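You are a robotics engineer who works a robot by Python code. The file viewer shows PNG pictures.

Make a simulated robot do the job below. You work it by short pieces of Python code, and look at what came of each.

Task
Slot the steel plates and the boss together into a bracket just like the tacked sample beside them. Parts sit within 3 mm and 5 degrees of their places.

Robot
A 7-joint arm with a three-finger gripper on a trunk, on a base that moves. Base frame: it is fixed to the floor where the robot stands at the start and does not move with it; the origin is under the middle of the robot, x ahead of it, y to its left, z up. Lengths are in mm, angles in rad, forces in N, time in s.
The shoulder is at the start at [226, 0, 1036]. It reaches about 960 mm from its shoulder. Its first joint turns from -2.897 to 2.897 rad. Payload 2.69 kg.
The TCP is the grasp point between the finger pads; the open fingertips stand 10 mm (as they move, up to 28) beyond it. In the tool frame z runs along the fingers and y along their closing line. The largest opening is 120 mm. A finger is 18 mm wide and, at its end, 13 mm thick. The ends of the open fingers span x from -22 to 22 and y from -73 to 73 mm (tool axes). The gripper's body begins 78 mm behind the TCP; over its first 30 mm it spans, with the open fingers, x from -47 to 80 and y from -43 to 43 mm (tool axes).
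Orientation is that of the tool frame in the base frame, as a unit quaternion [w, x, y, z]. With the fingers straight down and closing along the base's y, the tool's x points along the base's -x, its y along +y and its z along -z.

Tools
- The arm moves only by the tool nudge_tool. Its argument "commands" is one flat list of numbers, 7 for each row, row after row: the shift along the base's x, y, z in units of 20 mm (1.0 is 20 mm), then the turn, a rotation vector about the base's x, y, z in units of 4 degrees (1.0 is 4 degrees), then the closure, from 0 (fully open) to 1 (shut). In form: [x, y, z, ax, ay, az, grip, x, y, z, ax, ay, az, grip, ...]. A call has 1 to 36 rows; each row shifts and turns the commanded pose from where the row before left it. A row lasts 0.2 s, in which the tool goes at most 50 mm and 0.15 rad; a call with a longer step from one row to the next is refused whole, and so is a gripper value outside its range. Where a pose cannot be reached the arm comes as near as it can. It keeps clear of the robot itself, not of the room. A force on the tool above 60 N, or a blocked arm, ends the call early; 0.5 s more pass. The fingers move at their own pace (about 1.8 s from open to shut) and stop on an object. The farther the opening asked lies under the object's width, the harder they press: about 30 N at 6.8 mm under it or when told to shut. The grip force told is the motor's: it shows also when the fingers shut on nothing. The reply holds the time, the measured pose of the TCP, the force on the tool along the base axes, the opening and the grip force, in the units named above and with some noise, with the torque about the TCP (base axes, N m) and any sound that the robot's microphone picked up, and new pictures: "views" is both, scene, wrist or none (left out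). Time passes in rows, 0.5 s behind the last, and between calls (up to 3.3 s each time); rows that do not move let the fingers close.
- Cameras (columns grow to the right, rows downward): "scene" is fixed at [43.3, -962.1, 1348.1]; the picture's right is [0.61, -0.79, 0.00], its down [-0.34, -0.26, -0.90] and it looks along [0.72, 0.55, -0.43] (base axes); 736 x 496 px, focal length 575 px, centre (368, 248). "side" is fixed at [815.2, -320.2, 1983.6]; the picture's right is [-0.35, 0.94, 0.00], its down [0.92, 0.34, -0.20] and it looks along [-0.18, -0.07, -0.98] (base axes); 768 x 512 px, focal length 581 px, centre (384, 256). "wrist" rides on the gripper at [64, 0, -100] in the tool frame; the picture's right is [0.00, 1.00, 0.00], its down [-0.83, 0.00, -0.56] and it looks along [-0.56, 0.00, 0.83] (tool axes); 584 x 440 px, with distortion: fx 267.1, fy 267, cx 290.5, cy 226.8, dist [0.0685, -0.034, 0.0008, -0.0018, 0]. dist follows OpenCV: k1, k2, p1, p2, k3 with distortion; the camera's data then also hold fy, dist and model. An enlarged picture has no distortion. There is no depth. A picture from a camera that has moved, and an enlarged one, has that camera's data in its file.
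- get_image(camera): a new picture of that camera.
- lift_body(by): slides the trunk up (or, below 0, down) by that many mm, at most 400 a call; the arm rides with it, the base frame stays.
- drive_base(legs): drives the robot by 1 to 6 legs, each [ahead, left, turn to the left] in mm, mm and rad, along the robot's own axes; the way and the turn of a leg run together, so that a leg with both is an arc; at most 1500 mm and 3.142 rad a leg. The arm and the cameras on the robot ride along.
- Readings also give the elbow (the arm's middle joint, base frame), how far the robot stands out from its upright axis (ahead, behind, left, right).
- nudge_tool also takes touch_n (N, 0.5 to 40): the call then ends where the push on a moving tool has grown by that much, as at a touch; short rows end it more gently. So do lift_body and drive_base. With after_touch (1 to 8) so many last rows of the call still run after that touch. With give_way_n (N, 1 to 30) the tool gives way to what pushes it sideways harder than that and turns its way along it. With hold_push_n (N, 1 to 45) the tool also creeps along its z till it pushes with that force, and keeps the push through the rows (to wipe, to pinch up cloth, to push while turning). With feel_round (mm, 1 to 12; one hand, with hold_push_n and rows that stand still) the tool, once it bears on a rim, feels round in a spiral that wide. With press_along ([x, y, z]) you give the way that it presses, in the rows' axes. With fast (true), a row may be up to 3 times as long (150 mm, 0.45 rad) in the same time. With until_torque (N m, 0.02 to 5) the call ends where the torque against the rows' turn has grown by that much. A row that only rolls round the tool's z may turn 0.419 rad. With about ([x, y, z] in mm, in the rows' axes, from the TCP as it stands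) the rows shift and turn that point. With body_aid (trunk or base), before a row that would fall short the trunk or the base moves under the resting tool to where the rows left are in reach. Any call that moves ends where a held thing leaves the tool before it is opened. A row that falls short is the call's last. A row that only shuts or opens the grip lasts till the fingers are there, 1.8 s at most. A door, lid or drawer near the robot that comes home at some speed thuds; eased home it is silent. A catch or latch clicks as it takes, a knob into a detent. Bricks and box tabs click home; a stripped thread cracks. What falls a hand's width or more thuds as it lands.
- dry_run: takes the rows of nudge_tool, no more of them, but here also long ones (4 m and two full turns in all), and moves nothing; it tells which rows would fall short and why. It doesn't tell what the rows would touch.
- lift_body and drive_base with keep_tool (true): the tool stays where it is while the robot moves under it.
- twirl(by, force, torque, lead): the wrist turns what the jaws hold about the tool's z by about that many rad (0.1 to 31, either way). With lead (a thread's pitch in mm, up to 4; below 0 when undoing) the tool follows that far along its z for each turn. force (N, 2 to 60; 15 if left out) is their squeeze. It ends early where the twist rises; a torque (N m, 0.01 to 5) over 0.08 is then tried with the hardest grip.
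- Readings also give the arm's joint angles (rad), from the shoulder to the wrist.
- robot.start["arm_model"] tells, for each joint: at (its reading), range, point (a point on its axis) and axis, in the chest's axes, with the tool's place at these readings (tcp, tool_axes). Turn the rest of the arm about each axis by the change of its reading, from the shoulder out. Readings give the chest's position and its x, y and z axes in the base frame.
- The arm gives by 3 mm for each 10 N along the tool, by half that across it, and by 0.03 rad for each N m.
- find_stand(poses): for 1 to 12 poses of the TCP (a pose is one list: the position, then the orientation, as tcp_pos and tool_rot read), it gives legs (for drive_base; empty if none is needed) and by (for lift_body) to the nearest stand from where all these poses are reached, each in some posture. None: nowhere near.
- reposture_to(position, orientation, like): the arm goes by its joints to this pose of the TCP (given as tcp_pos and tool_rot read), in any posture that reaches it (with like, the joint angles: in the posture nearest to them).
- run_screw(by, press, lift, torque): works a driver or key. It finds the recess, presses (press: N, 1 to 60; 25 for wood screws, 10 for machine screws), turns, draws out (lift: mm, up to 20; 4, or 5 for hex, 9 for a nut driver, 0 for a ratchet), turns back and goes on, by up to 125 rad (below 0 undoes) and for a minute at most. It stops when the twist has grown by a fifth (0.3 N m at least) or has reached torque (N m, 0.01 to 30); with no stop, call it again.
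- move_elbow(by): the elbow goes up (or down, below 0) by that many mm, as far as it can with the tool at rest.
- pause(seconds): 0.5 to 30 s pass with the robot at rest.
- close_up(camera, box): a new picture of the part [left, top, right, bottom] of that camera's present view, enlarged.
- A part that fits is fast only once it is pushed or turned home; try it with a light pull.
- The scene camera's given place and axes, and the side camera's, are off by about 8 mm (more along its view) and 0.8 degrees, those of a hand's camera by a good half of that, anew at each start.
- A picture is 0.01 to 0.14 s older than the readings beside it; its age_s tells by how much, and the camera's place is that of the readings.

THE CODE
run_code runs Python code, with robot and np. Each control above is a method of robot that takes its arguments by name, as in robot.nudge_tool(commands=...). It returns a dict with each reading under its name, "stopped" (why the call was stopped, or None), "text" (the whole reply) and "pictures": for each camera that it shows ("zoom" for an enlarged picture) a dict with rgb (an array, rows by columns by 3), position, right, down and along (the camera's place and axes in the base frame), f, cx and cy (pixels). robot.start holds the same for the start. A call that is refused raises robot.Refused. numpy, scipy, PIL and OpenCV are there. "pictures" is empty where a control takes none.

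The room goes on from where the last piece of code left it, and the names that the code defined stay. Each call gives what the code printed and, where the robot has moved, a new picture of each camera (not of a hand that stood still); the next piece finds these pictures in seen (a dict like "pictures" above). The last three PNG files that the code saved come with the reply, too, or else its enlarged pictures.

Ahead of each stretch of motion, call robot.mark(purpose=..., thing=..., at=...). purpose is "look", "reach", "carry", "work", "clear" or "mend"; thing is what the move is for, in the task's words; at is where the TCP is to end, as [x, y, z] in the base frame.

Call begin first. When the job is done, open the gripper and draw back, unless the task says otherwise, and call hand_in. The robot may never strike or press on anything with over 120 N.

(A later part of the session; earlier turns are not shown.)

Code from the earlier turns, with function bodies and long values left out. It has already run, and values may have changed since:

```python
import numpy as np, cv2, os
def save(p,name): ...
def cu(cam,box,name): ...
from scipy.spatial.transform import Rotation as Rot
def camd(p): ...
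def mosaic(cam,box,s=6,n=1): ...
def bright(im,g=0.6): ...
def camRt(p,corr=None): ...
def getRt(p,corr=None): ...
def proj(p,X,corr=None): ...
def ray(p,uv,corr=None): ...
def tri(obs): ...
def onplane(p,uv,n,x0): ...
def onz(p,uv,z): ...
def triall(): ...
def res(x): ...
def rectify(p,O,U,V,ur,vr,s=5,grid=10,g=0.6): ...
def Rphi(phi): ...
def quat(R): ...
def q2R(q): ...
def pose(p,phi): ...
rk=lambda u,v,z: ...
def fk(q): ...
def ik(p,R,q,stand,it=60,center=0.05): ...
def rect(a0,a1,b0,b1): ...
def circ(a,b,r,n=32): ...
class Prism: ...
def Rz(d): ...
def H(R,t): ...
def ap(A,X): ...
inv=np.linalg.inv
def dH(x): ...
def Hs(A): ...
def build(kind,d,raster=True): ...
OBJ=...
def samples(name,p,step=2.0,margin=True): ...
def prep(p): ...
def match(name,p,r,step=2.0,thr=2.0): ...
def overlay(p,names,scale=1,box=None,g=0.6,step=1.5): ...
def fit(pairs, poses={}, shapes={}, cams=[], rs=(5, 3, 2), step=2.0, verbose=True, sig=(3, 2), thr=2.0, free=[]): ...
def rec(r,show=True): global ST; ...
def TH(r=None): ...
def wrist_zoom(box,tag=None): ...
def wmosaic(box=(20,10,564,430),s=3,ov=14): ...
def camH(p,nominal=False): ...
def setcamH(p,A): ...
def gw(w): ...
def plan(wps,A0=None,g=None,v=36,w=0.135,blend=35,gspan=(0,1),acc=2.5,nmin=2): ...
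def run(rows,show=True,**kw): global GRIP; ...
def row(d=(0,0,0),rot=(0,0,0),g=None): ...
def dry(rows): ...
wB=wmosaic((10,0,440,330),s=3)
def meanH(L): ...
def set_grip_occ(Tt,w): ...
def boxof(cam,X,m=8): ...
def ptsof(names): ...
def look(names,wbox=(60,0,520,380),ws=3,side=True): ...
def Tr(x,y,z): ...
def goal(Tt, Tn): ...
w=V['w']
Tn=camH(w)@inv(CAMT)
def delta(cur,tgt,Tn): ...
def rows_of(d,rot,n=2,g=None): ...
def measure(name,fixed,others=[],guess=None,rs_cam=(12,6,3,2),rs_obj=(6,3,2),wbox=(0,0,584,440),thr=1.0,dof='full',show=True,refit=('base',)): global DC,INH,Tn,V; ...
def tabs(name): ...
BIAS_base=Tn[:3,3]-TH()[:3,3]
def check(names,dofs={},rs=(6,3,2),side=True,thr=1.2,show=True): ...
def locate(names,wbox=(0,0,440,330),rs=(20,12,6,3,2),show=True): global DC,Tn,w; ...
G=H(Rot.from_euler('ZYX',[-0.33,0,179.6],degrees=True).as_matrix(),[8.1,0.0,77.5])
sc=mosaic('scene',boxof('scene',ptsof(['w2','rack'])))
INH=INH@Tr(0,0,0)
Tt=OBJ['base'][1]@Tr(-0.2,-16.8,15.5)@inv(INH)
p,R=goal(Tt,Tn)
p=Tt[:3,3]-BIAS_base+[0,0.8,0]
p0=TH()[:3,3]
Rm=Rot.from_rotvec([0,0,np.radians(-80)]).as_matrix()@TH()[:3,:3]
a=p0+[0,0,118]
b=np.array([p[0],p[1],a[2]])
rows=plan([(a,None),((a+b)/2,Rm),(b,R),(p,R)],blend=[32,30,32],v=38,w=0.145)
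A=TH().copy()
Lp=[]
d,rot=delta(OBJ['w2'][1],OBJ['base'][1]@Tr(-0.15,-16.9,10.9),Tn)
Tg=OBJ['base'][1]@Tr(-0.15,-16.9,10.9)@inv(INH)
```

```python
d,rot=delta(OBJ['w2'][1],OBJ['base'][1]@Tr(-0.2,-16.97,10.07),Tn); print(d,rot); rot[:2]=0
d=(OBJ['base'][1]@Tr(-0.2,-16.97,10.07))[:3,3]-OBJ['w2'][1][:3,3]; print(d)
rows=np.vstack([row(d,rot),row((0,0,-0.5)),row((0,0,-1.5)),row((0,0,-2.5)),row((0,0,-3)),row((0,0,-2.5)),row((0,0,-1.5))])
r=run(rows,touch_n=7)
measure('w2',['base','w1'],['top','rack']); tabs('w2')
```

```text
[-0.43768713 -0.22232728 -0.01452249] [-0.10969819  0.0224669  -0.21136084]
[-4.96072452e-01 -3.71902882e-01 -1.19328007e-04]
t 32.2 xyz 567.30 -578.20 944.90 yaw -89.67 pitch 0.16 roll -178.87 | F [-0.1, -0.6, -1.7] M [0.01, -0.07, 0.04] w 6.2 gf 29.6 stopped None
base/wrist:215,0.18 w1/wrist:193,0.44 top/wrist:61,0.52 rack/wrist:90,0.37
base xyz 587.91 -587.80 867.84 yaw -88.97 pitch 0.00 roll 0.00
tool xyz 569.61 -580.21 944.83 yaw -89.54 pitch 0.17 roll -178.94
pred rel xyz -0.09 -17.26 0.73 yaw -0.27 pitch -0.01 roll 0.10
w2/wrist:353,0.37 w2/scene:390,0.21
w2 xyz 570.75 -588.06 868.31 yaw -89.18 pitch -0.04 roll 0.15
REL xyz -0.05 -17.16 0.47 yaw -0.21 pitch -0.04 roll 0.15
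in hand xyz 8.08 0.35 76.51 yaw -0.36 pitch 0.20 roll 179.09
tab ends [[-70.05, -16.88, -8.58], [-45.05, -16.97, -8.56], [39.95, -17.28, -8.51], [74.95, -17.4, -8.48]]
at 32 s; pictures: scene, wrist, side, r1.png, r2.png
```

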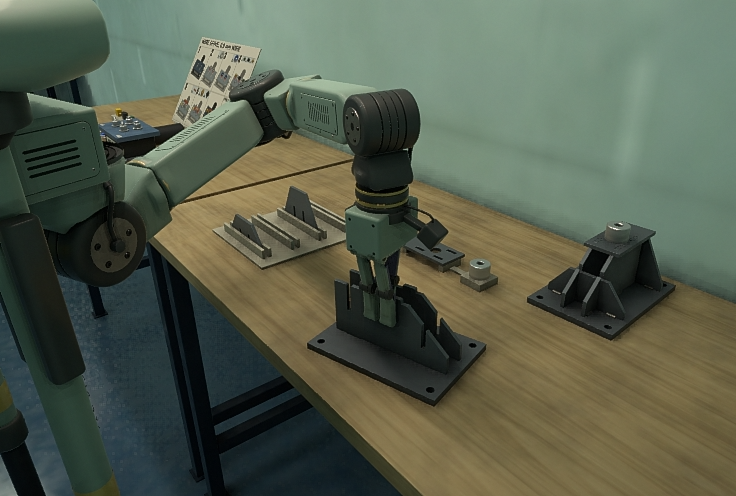

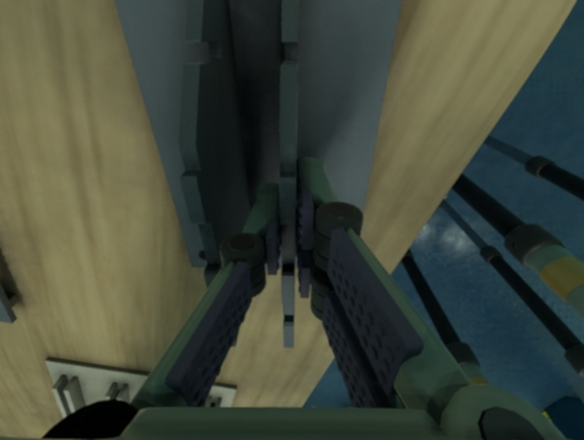

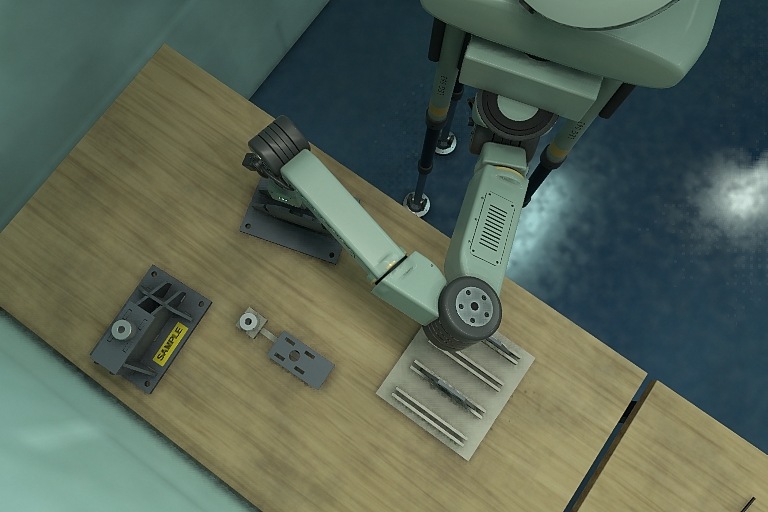

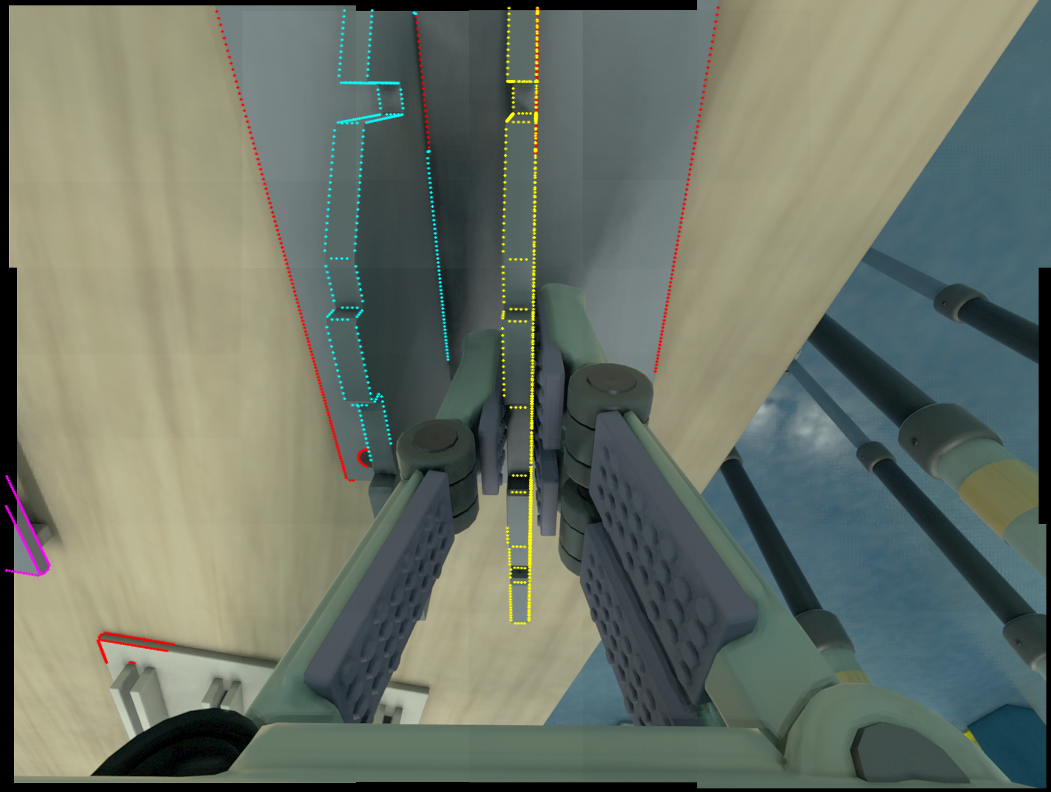

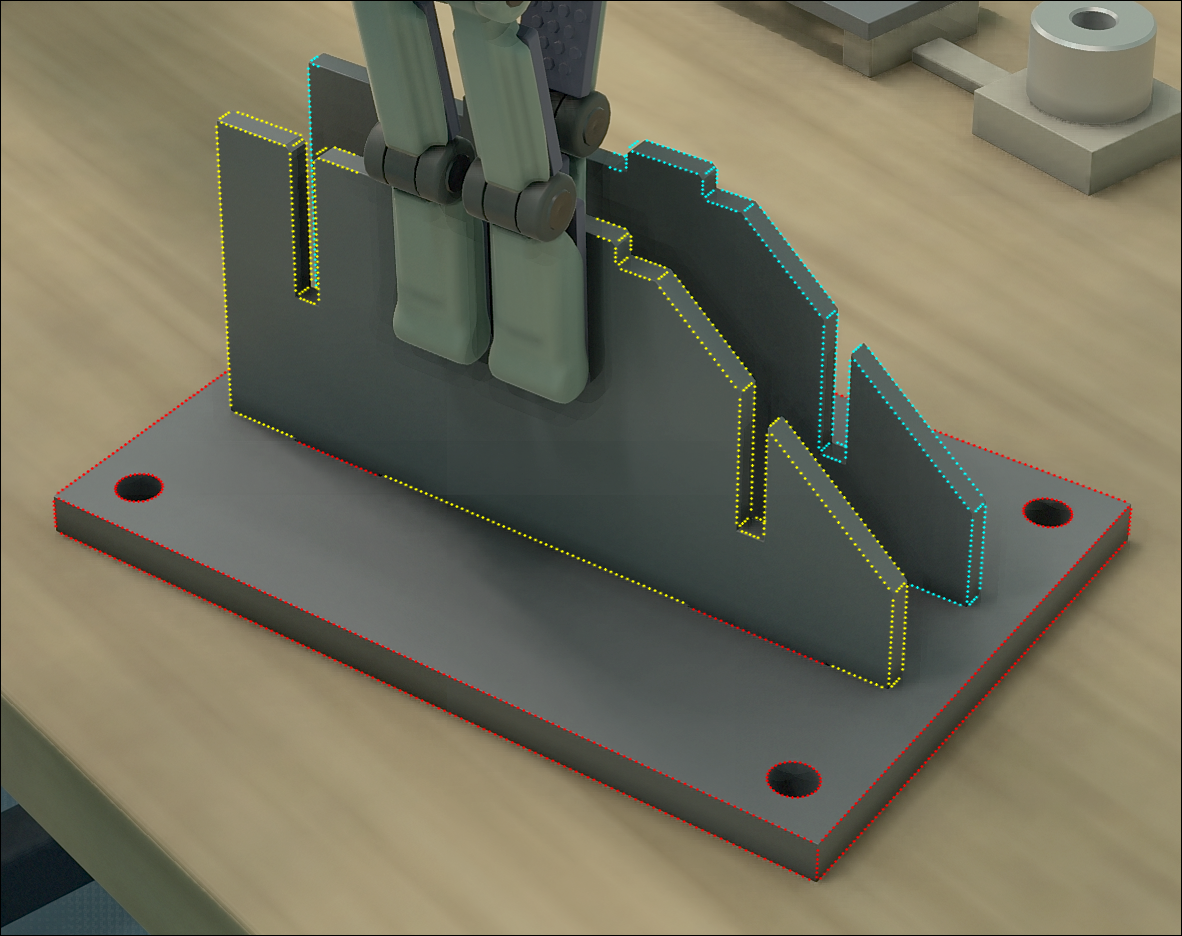

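```python
BIAS_base=Tn[:3,3]-TH()[:3,3]; print('bias at base',BIAS_base)
p0=TH()[:3,3]
robot.mark(purpose='clear',thing='second long steel plate',at=[float(p0[0]),float(p0[1]),float(p0[2]+55)])
run(row(g=gw(18)))
# c1 frame turned by 180 deg so that its x runs with the tool's x
OBJ['c1'][1]=OBJ['c1'][1]@H(Rz(180),[0,0,0])
Gc1=H(Rot.from_euler('ZYX',[-0.33,0,179.3],degrees=True).as_matrix(),[0,0.2,50-12+27])
Tt=OBJ['c1'][1]@inv(Gc1); print(Hs(Tt)); p,R=goal(Tt,Tn); p=Tt[:3,3]+[0,0,1.5]
rows=plan([(p0+[0,0,70],None),(p+[0,0,65],R),(p,R)],g=gw(30),blend=[24,35],v=38,gspan=(0.25,0.8)); dry(rows)
robot.mark(purpose='reach',thing='low cross plate in the rack',at=[float(x) for x in p])
r=run(rows)
DC=inv(camH(wB,True))@camH(wB)
locate(['rack','c1','c2'],wbox=(0,0,584,380))
print('c1 in tool',Hs(inv(Tn)@OBJ['c1'][1]))
U=check(['base','w1','w2'])
```

```text
bias at base [ 2.31192491 -2.00901728 -0.06677512]
t 33.8 xyz 566.30 -578.00 944.20 yaw -89.68 pitch 0.08 roll -178.95 | F [0.2, 0.2, 0.3] M [0.03, 0.02, -0.02] w 18.0 gf 0.0 stopped None
xyz 688.23 -170.89 929.15 yaw -105.45 pitch -0.08 roll -179.05
17 rows: every row is in reach
t 37.8 xyz 686.90 -168.80 926.30 yaw -105.69 pitch -0.19 roll -178.99 | F [0.0, -0.4, -0.2] M [0.0, -0.04, -0.01] w 30.6 gf 0.1 stopped None
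rack/wrist:992,0.75 c1/wrist:240,0.86 c2/wrist:137,0.54
tool xyz 688.16 -169.30 927.25 yaw -105.63 pitch -0.31 roll -178.93 bias [ 1.26 -0.5   0.95]
c1 in tool xyz 1.26 -0.21 63.12 yaw -0.51 pitch -0.23 roll 179.19
base/scene:545,0.14 base/side:776,0.18 w1/scene:368,0.22 w1/side:502,0.22 w2/scene:469,0.28 w2/side:509,0.27
base xyz 587.90 -587.79 867.84 yaw -88.96 pitch 0.00 roll 0.00
w1 xyz 605.25 -587.26 867.95 yaw -88.98 pitch -0.01 roll 0.06
w2 xyz 570.93 -587.88 868.00 yaw -89.17 pitch -0.01 roll 0.04
rel w1 xyz -0.21 17.36 0.11 yaw -0.01 pitch -0.01 roll 0.06
rel w2 xyz -0.21 -16.97 0.16 yaw -0.21 pitch -0.01 roll 0.04
at 38 s; pictures: scene, wrist, side, r1.png, r2.png, r3.png
```

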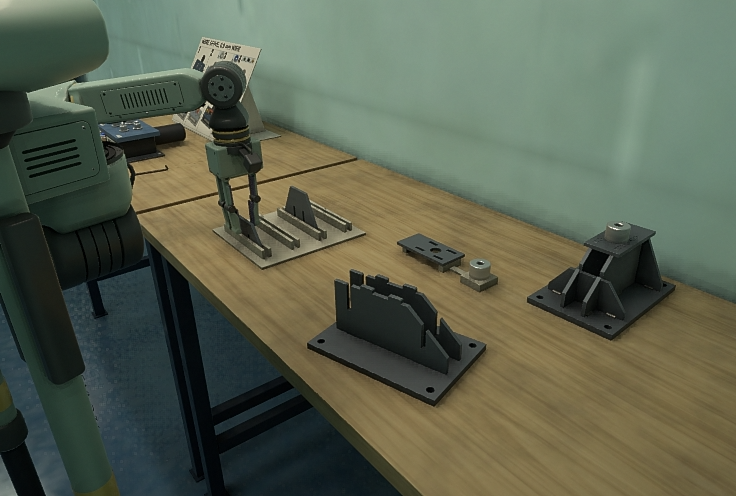

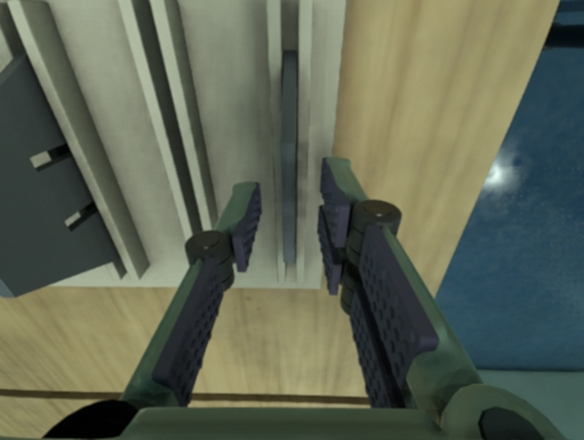

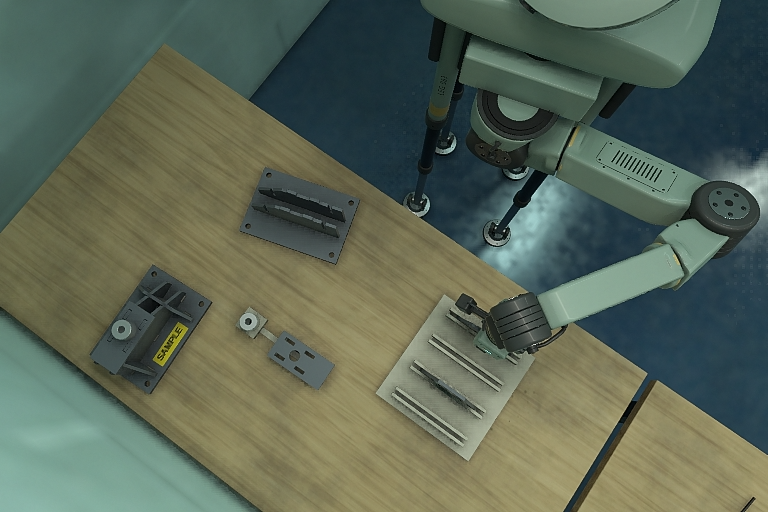

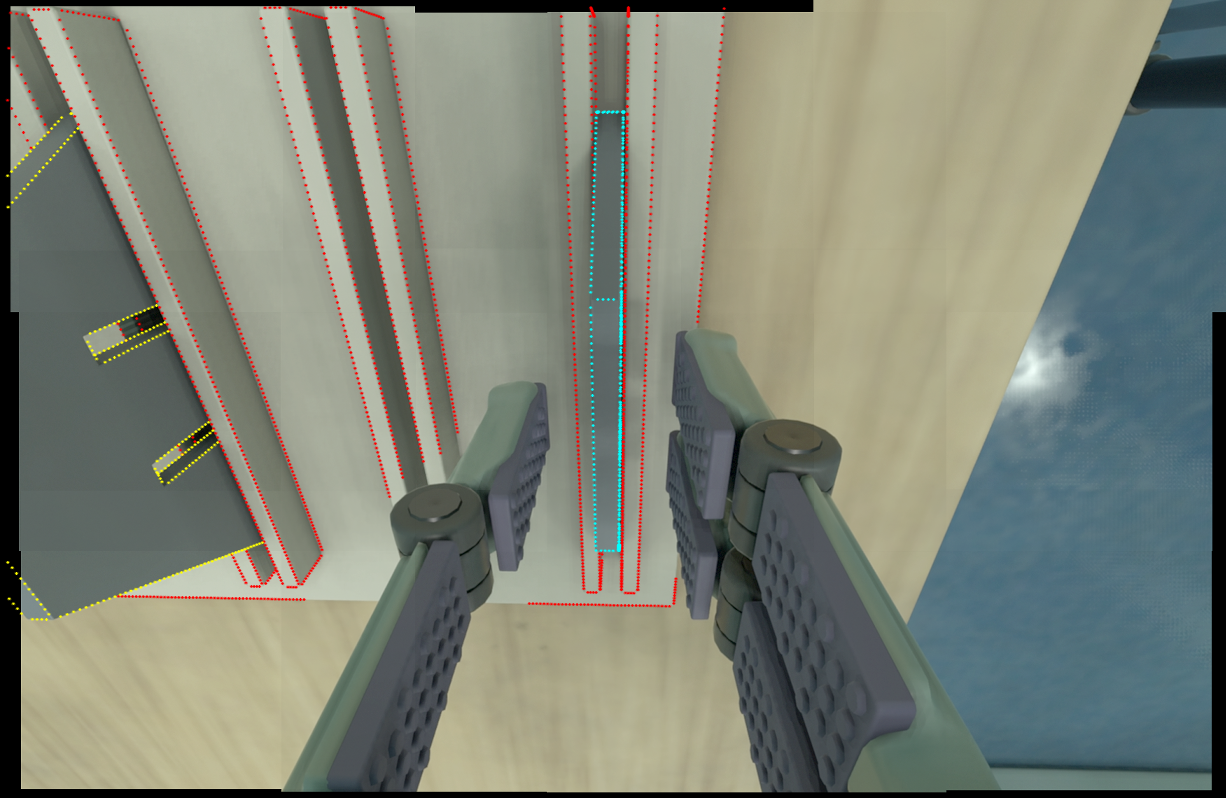

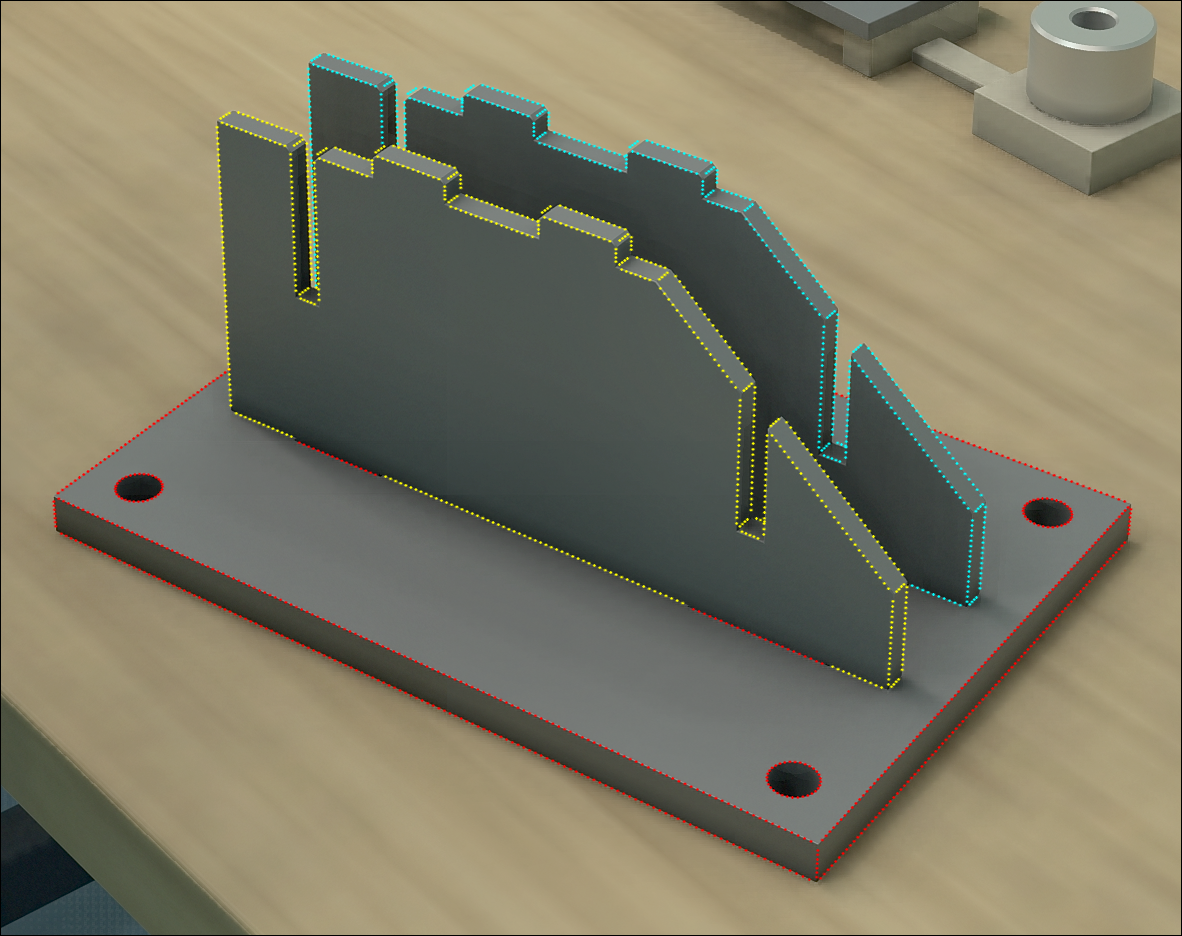

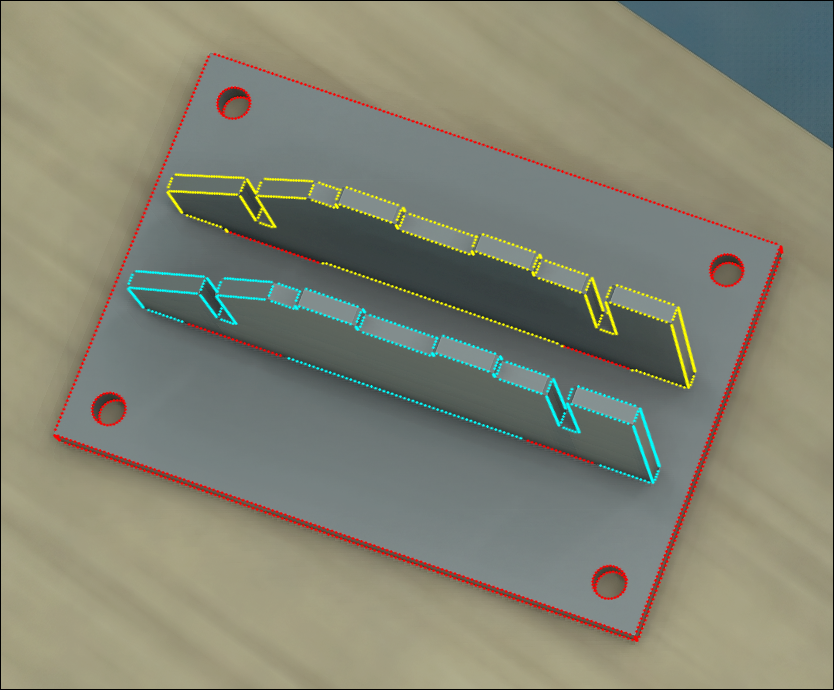

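```python
d,rot=delta(Tn,OBJ['c1'][1]@inv(Gc1),Tn); print(d,rot)
r=run(np.vstack([row(d,rot,g=gw(18)),row(g=1.0)]))
locate(['rack','c2'],wbox=(0,0,440,380),rs=(12,6,3,2))
sc=mosaic('scene',boxof('scene',ptsof(['c1']),m=20))
fit([('c1',w),('c1',sc)],poses={'c1':'full'},rs=(8,4,2)); INH=inv(Tn)@OBJ['c1'][1]; print('in hand',Hs(INH))
save(overlay(w,['rack','c1','c2'],0.7),'r1.png'); save(overlay(sc,['c1'],1.5),'r2.png')
```

```text
[ 0.0745453  -1.59125371  1.8937787 ] [0.25281808 0.04900438 0.18493861]
t 38.9 xyz 688.20 -170.60 929.30 yaw -105.11 pitch 0.09 roll -179.36 | F [0.0, 0.1, 0.1] M [0.06, 0.0, 0.0] w 5.9 gf 29.2 stopped None
rack/wrist:1008,0.57 c2/wrist:143,0.49
tool xyz 688.35 -171.79 929.81 yaw -105.13 pitch 0.04 roll -179.48 bias [ 0.15 -1.19  0.51]
c1/wrist:125,0.42 c1/scene:85,0.13
c1 xyz 688.88 -171.42 864.17 yaw -104.88 pitch -0.39 roll -0.36
in hand xyz -0.45 0.18 65.63 yaw -0.25 pitch 0.43 roll 179.12
at 39 s; pictures: scene, wrist, side, r1.png, r2.png
```

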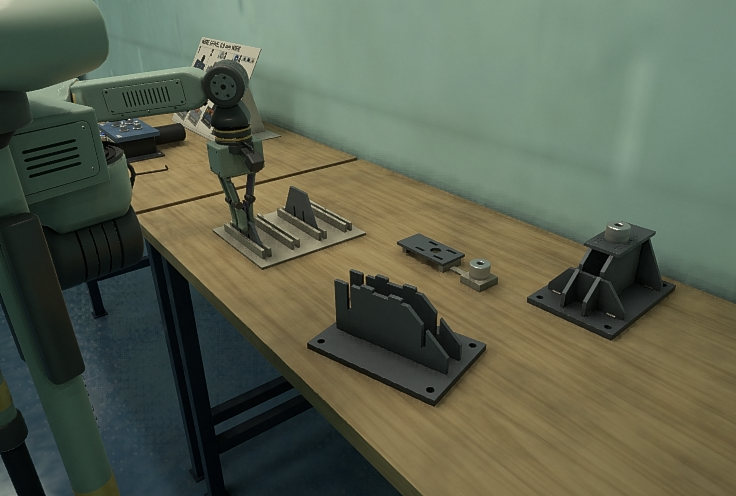

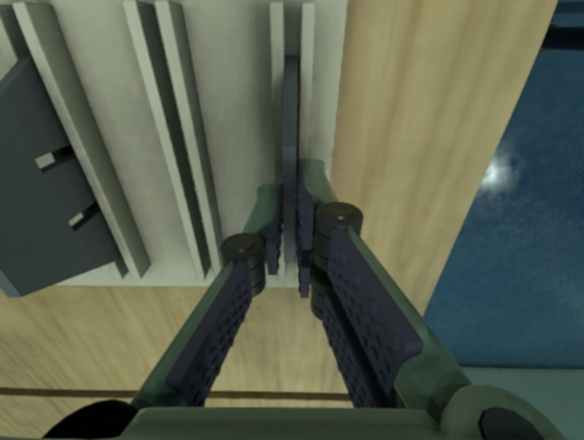

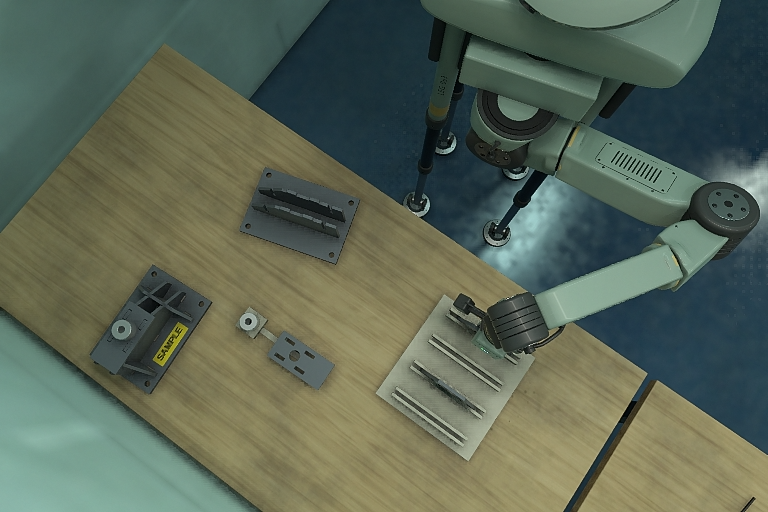

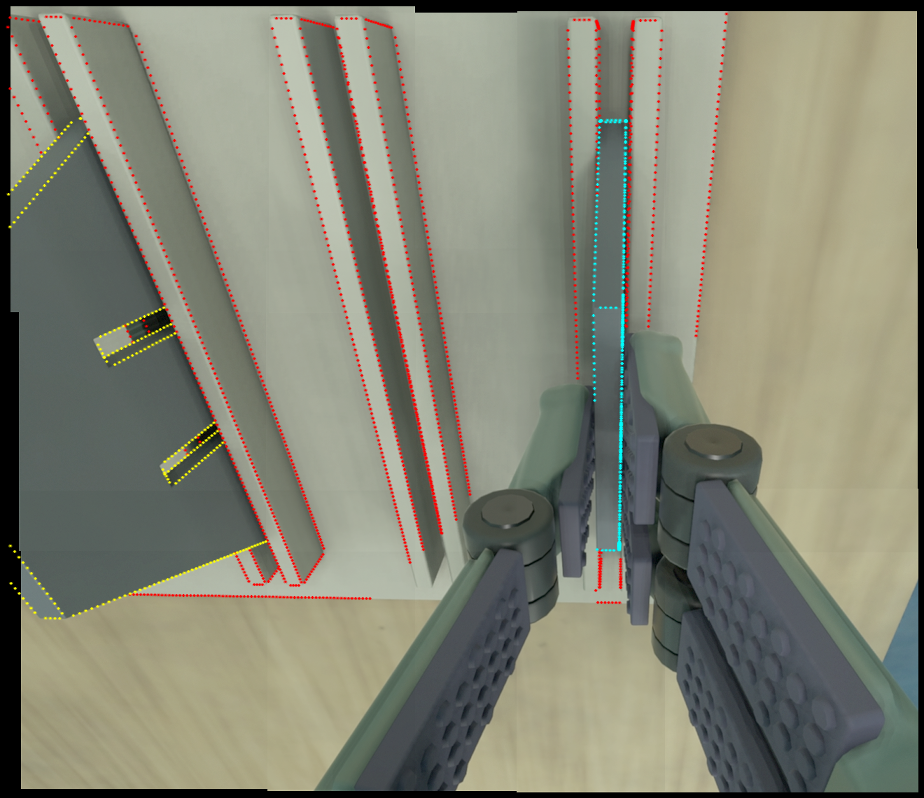

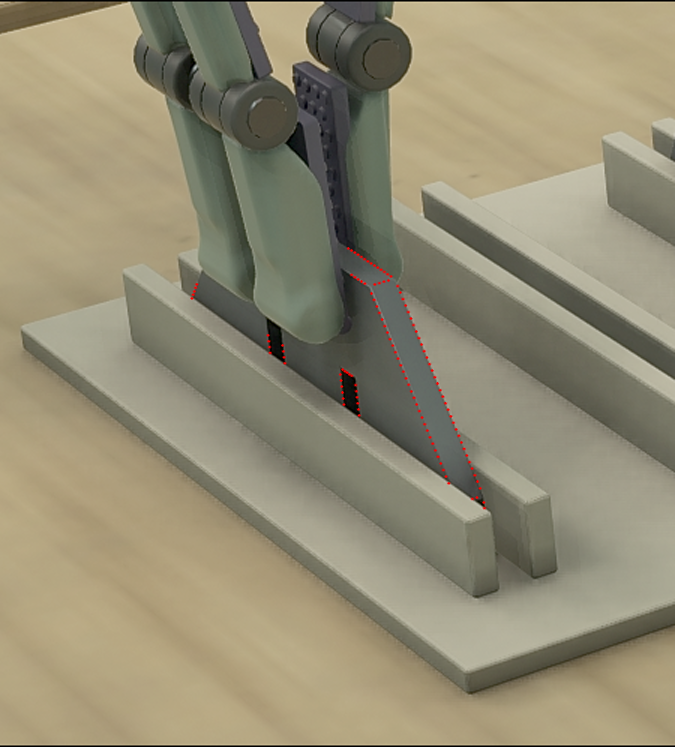

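```python
def cross_t(xs,z):
    B=OBJ['base'][1]; a=ap(inv(B)@OBJ['w1'][1],[xs,0,35]); b=ap(inv(B)@OBJ['w2'][1],[xs,0,35]); m=(a+b)/2
    return B@H(Rz(np.degrees(np.arctan2(a[1]-b[1],a[0]-b[0]))),[m[0],m[1],z])
Tt=cross_t(55,68)@inv(INH); p,R=goal(Tt,Tn); p=Tt[:3,3]-[2.4,-2.0,0.3]; p0=TH()[:3,3]; print(Hs(Tt),p)
a=p0+[0,0,60]; b=np.array([p[0],p[1],p0[2]+116])
Rm=Rot.from_rotvec([0,0,np.radians(55)]).as_matrix()@TH()[:3,:3]
m=(a+b)/2; m[2]=b[2]
rows=plan([(a,None),(m,Rm),(b,R),(p,R)],blend=[22,60,22],v=38,w=0.14); dry(rows)
def clear_path(rows,Xl,boxes):
    A=TH().copy(); out=[]
    for q in rows:
        A[:3,3]+=q[:3]*20; A[:3,:3]=Rot.from_rotvec(np.radians(q[3:6]*4)).as_matrix()@A[:3,:3]; X=ap(A@INH,Xl)
        out.append([round(X[:,2].min())]+[round(np.min(np.linalg.norm(np.maximum(0,np.maximum(lo-ap(inv(OBJ[n][1]),X),ap(inv(OBJ[n][1]),X)-hi)),axis=1))) for n,lo,hi in boxes])
    return out
Lp=clear_path(rows,np.c_[np.linspace(-62,62,63),np.zeros(63),np.zeros(63)],(('c2',[-62,-3,0],[62,3,80]),('w1',[-90,-3,0],[30,3,86]),('w2',[-90,-3,0],[30,3,86]))); print(Lp)
assert len(rows)<=36 and min(min(l[1:]) for l in Lp)>15
robot.mark(purpose='carry',thing='low cross plate',at=[float(x) for x in (p-[0,0,50])])
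r=run(rows)
OBJ['c1'][1]=Tt@INH
measure('c1',['base','w1','w2'],[],guess=Tt,rs_cam=(30,20,12,6,3,2)); print('to target',Hs(inv(cross_t(55,0))@OBJ['c1'][1]))
```

```text
xyz 589.90 -643.37 1001.46 yaw 0.79 pitch 0.43 roll -179.12 [ 587.50283113 -641.37271493 1001.16367792]
18 rows: every row is in reach
[[871, 117, 275, 286], [894, 117, 275, 286], [926, 114, 261, 273], [935, 110, 228, 241], [943, 114, 196, 211], [951, 125, 166, 184], [959, 143, 139, 159], [967, 166, 114, 139], [974, 194, 94, 121], [978, 226, 74, 98], [979, 258, 48, 67], [980, 291, 26, 34], [980, 321, 26, 26], [980, 350, 26, 26], [980, 379, 26, 26], [966, 402, 25, 25], [943, 402, 23, 23], [935, 402, 23, 23]]
t 42.9 xyz 586.70 -641.80 1002.80 yaw 0.58 pitch 0.57 roll -178.74 | F [0.9, 0.7, -2.4] M [0.01, -0.02, 0.01] w 5.9 gf 29.6 stopped None
base/wrist:342,0.20 w1/wrist:359,0.37 w2/wrist:261,0.46
base xyz 587.91 -587.80 867.84 yaw -88.97 pitch 0.00 roll 0.00
tool xyz 592.00 -644.30 1003.00 yaw 0.62 pitch 0.68 roll -178.73
pred rel xyz 55.27 1.86 69.55 yaw 89.84 pitch 0.25 roll 0.40
c1/wrist:103,0.59 c1/scene:202,0.19
c1 xyz 590.71 -642.64 937.66 yaw 0.99 pitch 0.41 roll 0.81
REL xyz 54.88 1.82 69.82 yaw 89.96 pitch 0.41 roll 0.81
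in hand xyz -0.49 -0.22 65.38 yaw -0.37 pitch 0.26 roll 179.53
to target xyz 1.76 -0.11 69.82 yaw -0.06 pitch 0.41 roll 0.81
at 43 s; pictures: scene, wrist, side, r1.png, r2.png
```

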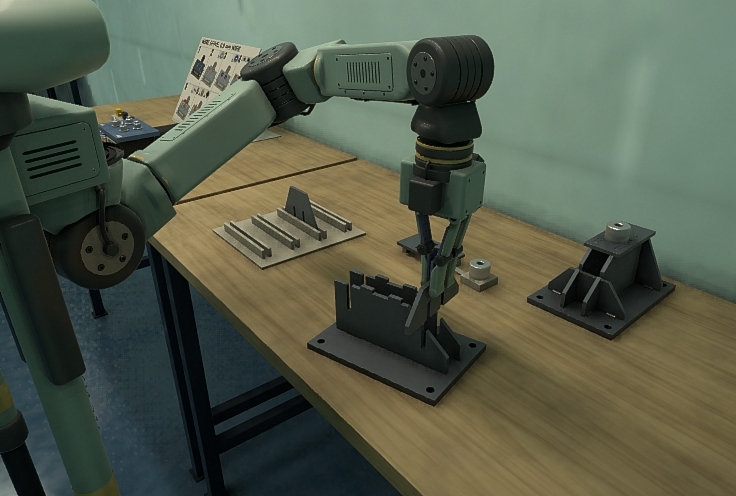

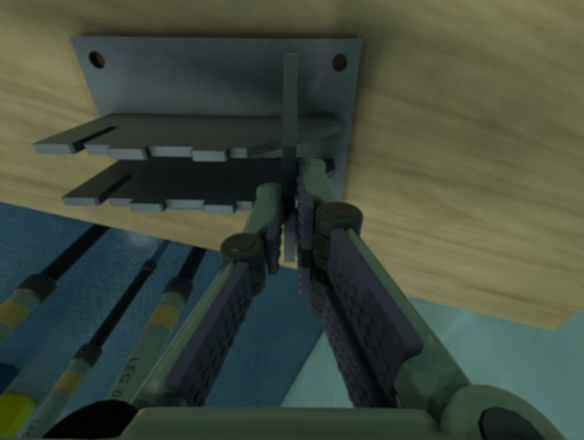

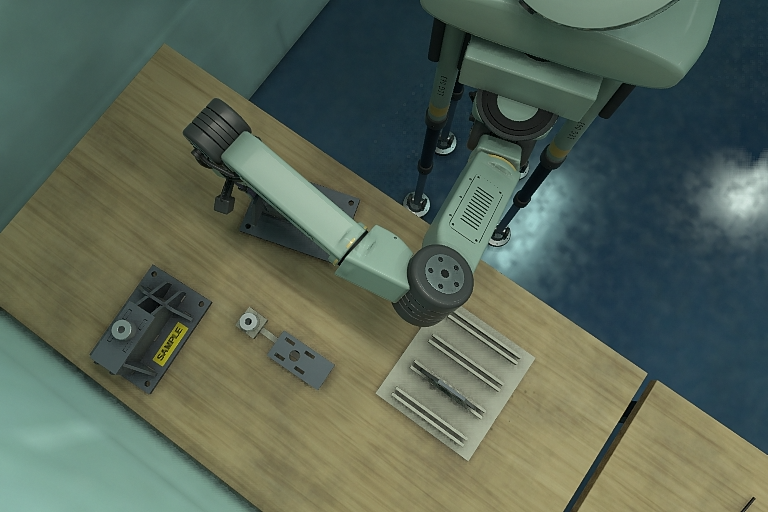

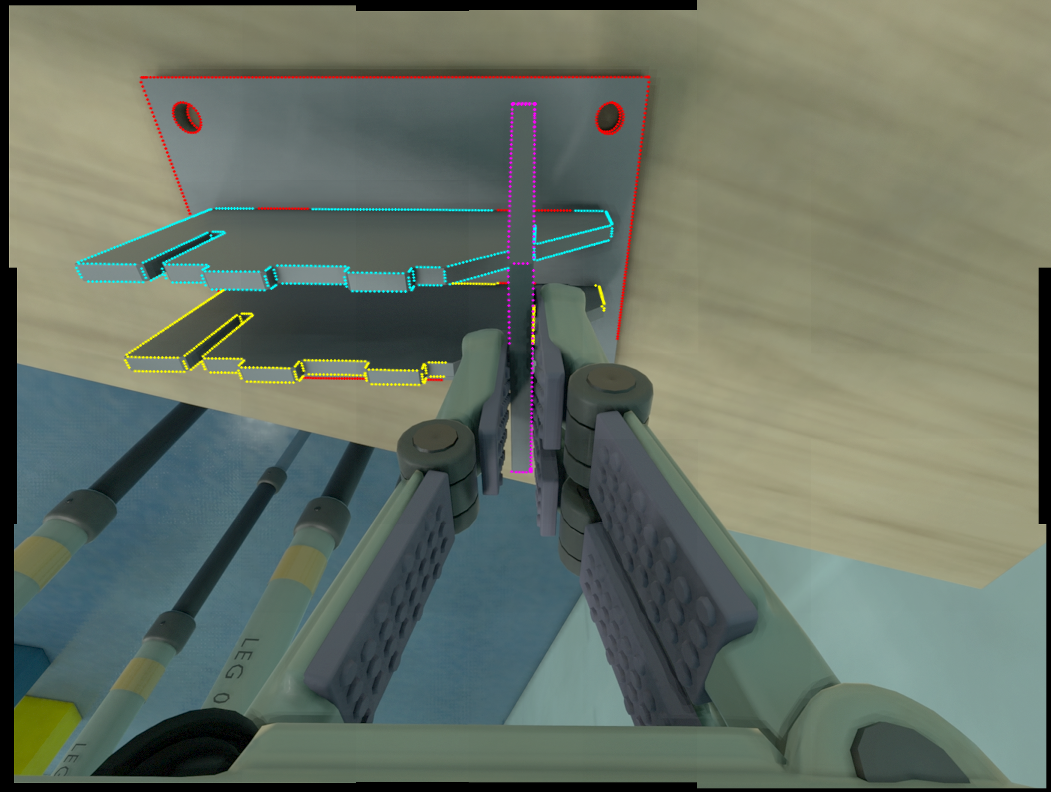

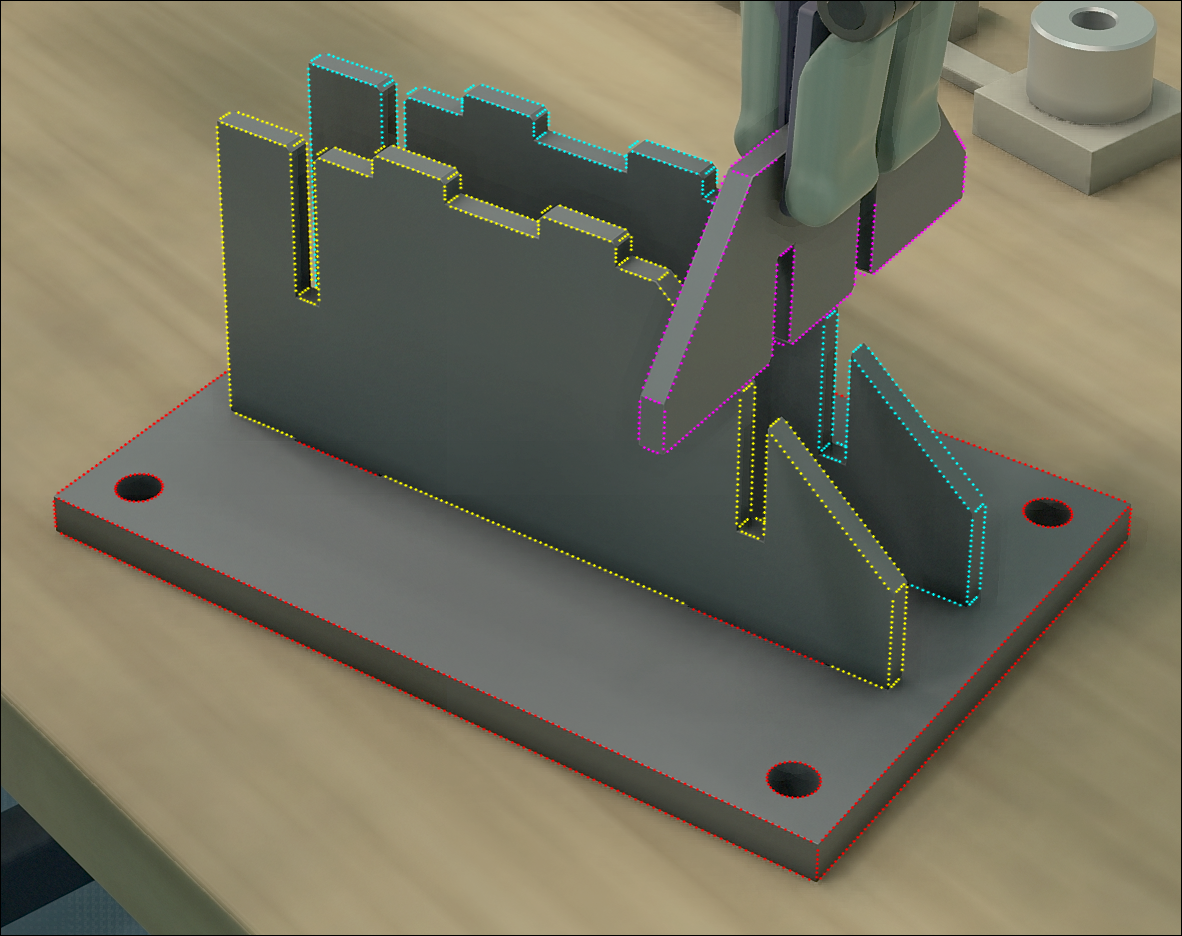

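```python
cur=OBJ['c1'][1]@H(Rot.from_rotvec([np.radians(-0.15),0,0]).as_matrix(),[0,0,0])
d,rot=delta(cur,cross_t(55,63.5),Tn); print(d,rot)
rows=np.vstack([rows_of(d,rot,2)]+[row((0,0,-z)) for z in (4,5,5,5,4,3)])
r=run(rows,touch_n=4)
measure('c1',['base','w1','w2'],[]); print('to target',Hs(inv(cross_t(55,0))@OBJ['c1'][1]))
```

```text
[-2.24207687  0.82121383 -6.29629539] [-0.64922073 -0.42401351  0.05841875]
t 44.8 xyz 585.70 -643.20 970.10 yaw 0.57 pitch -0.00 roll -179.43 | F [-0.6, 0.4, -2.2] M [0.01, -0.04, 0.03] w 5.9 gf 29.1 stopped None
base/wrist:287,0.26 w1/wrist:325,0.49 w2/wrist:201,0.47
base xyz 587.91 -587.80 867.84 yaw -88.97 pitch 0.00 roll 0.00
tool xyz 590.25 -643.94 970.70 yaw 0.65 pitch 0.12 roll -179.32
pred rel xyz 55.17 0.71 37.49 yaw 89.99 pitch -0.14 roll 0.21
c1/wrist:102,0.44 c1/scene:163,0.18
c1 xyz 589.63 -642.85 905.63 yaw 1.07 pitch -0.11 roll 0.33
REL xyz 55.07 0.74 37.79 yaw 90.04 pitch -0.11 roll 0.33
in hand xyz -0.46 -0.32 65.08 yaw -0.42 pitch 0.23 roll 179.65
to target xyz 0.68 -0.30 37.79 yaw 0.02 pitch -0.11 roll 0.33
at 45 s; pictures: scene, wrist, side, r1.png, r2.png
```

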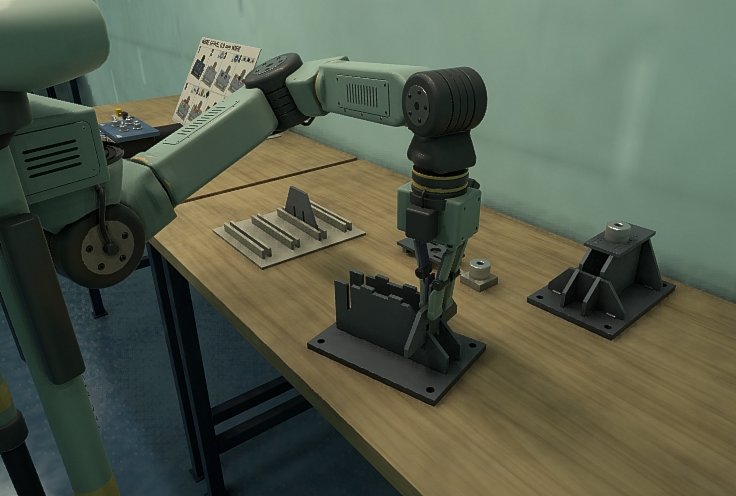

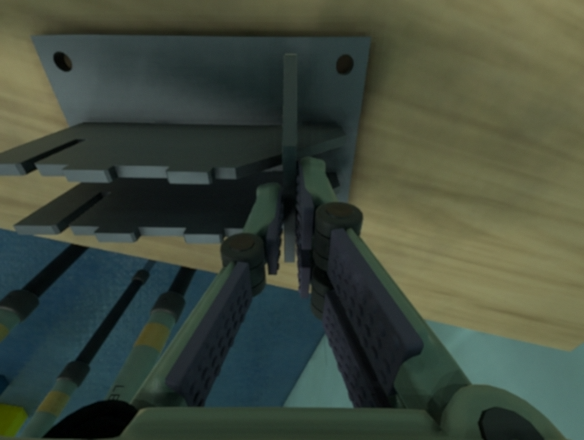

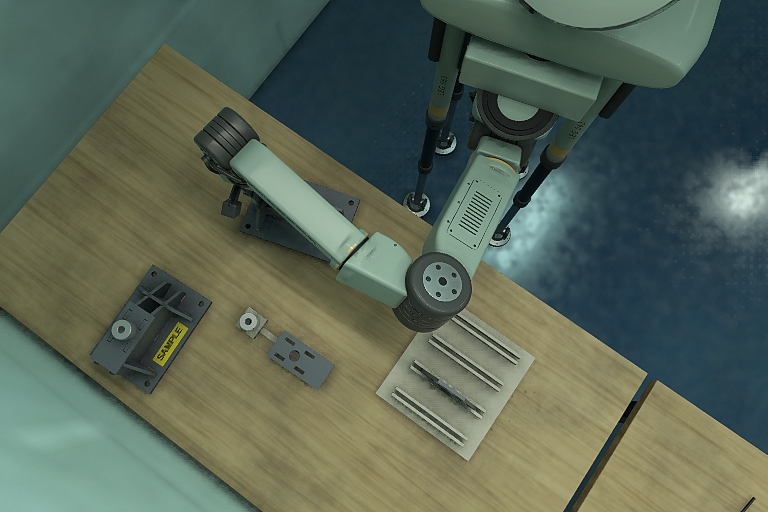

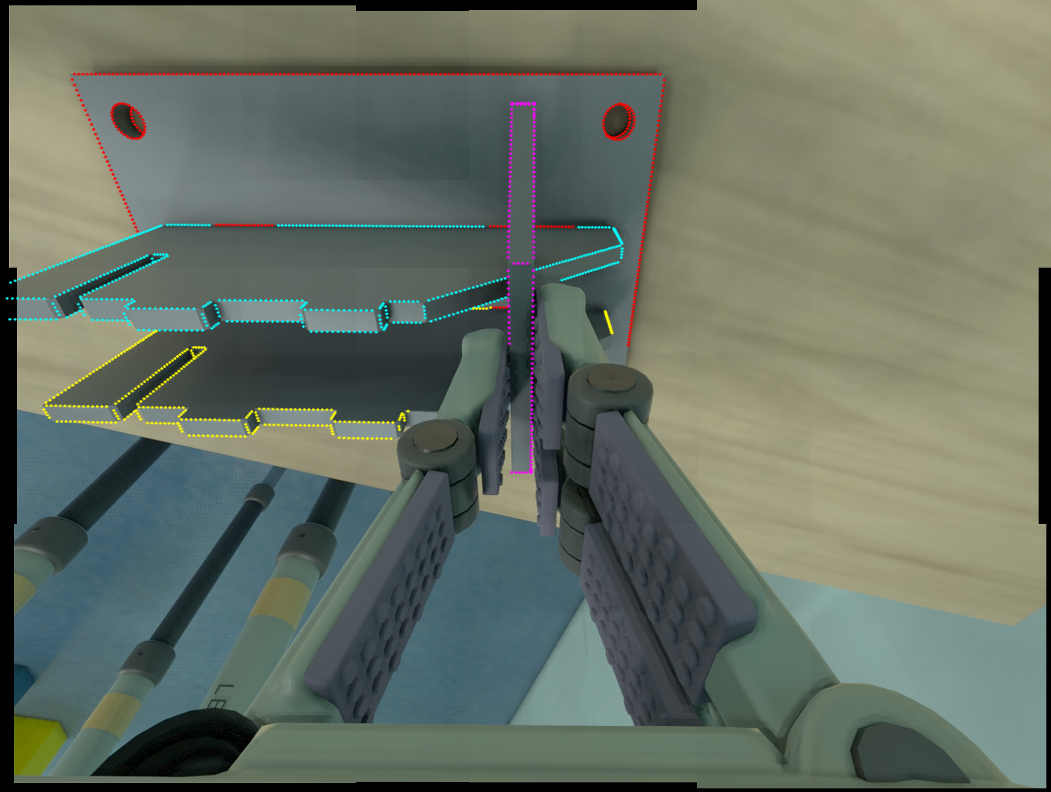

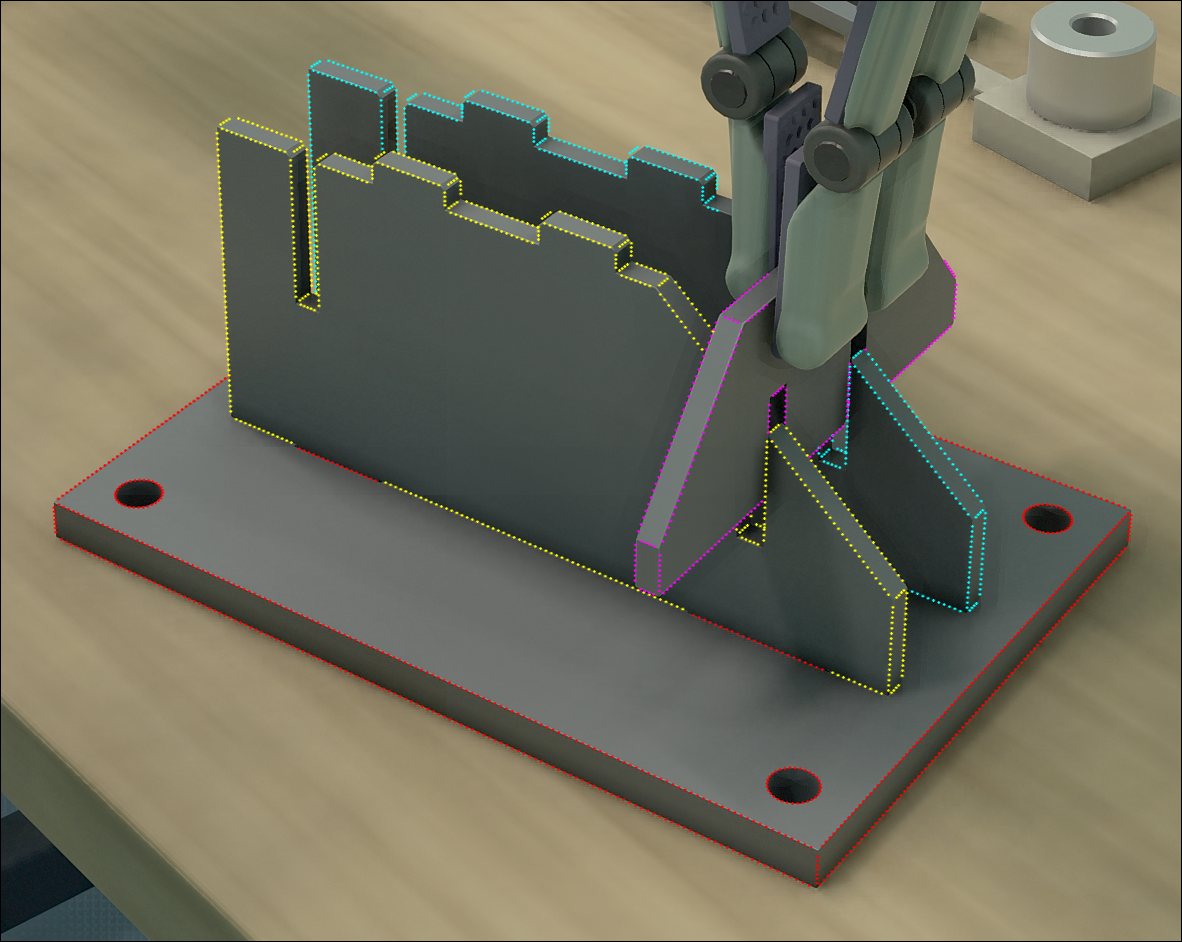

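```python
d=cross_t(55,37.0)[:3,3]-OBJ['c1'][1][:3,3]; d[1]+=0.1; print(d)
rows=np.vstack([row(d)]+[row((0,0,-z)) for z in (2,3,4,4,3.5,2.2)])
r=run(rows,touch_n=4)
measure('c1',['base','w1','w2'],[]); print('to target',Hs(inv(cross_t(55,0))@OBJ['c1'][1]))
```

```text
[-0.68417227  0.38969426 -0.79072384]
t 46.7 xyz 584.70 -642.00 957.70 yaw 0.57 pitch 0.11 roll -179.43 | F [-1.4, -0.4, -2.8] M [-0.05, 0.04, 0.01] w 5.9 gf 29.5 stopped stopped in row 7: the force on the tool changed by as much as was asked; the commanded pose now lies on the row's line, as far along as the tool got
base/wrist:290,0.19 w1/wrist:320,0.54 w2/wrist:195,0.74
base xyz 587.91 -587.80 867.84 yaw -88.97 pitch 0.00 roll 0.00
tool xyz 590.02 -643.23 957.09 yaw 0.66 pitch 0.19 roll -179.40
pred rel xyz 54.46 0.45 24.18 yaw 90.05 pitch -0.05 roll 0.25
c1/wrist:102,0.43 c1/scene:146,0.23
c1 xyz 589.30 -642.19 891.88 yaw 1.05 pitch -0.04 roll 0.30
REL xyz 54.40 0.41 24.04 yaw 90.02 pitch -0.04 roll 0.30
in hand xyz -0.50 -0.38 65.21 yaw -0.39 pitch 0.22 roll 179.71
to target xyz 0.36 0.37 24.04 yaw 0.01 pitch -0.04 roll 0.30
at 47 s; pictures: scene, wrist, side, r1.png, r2.png
```

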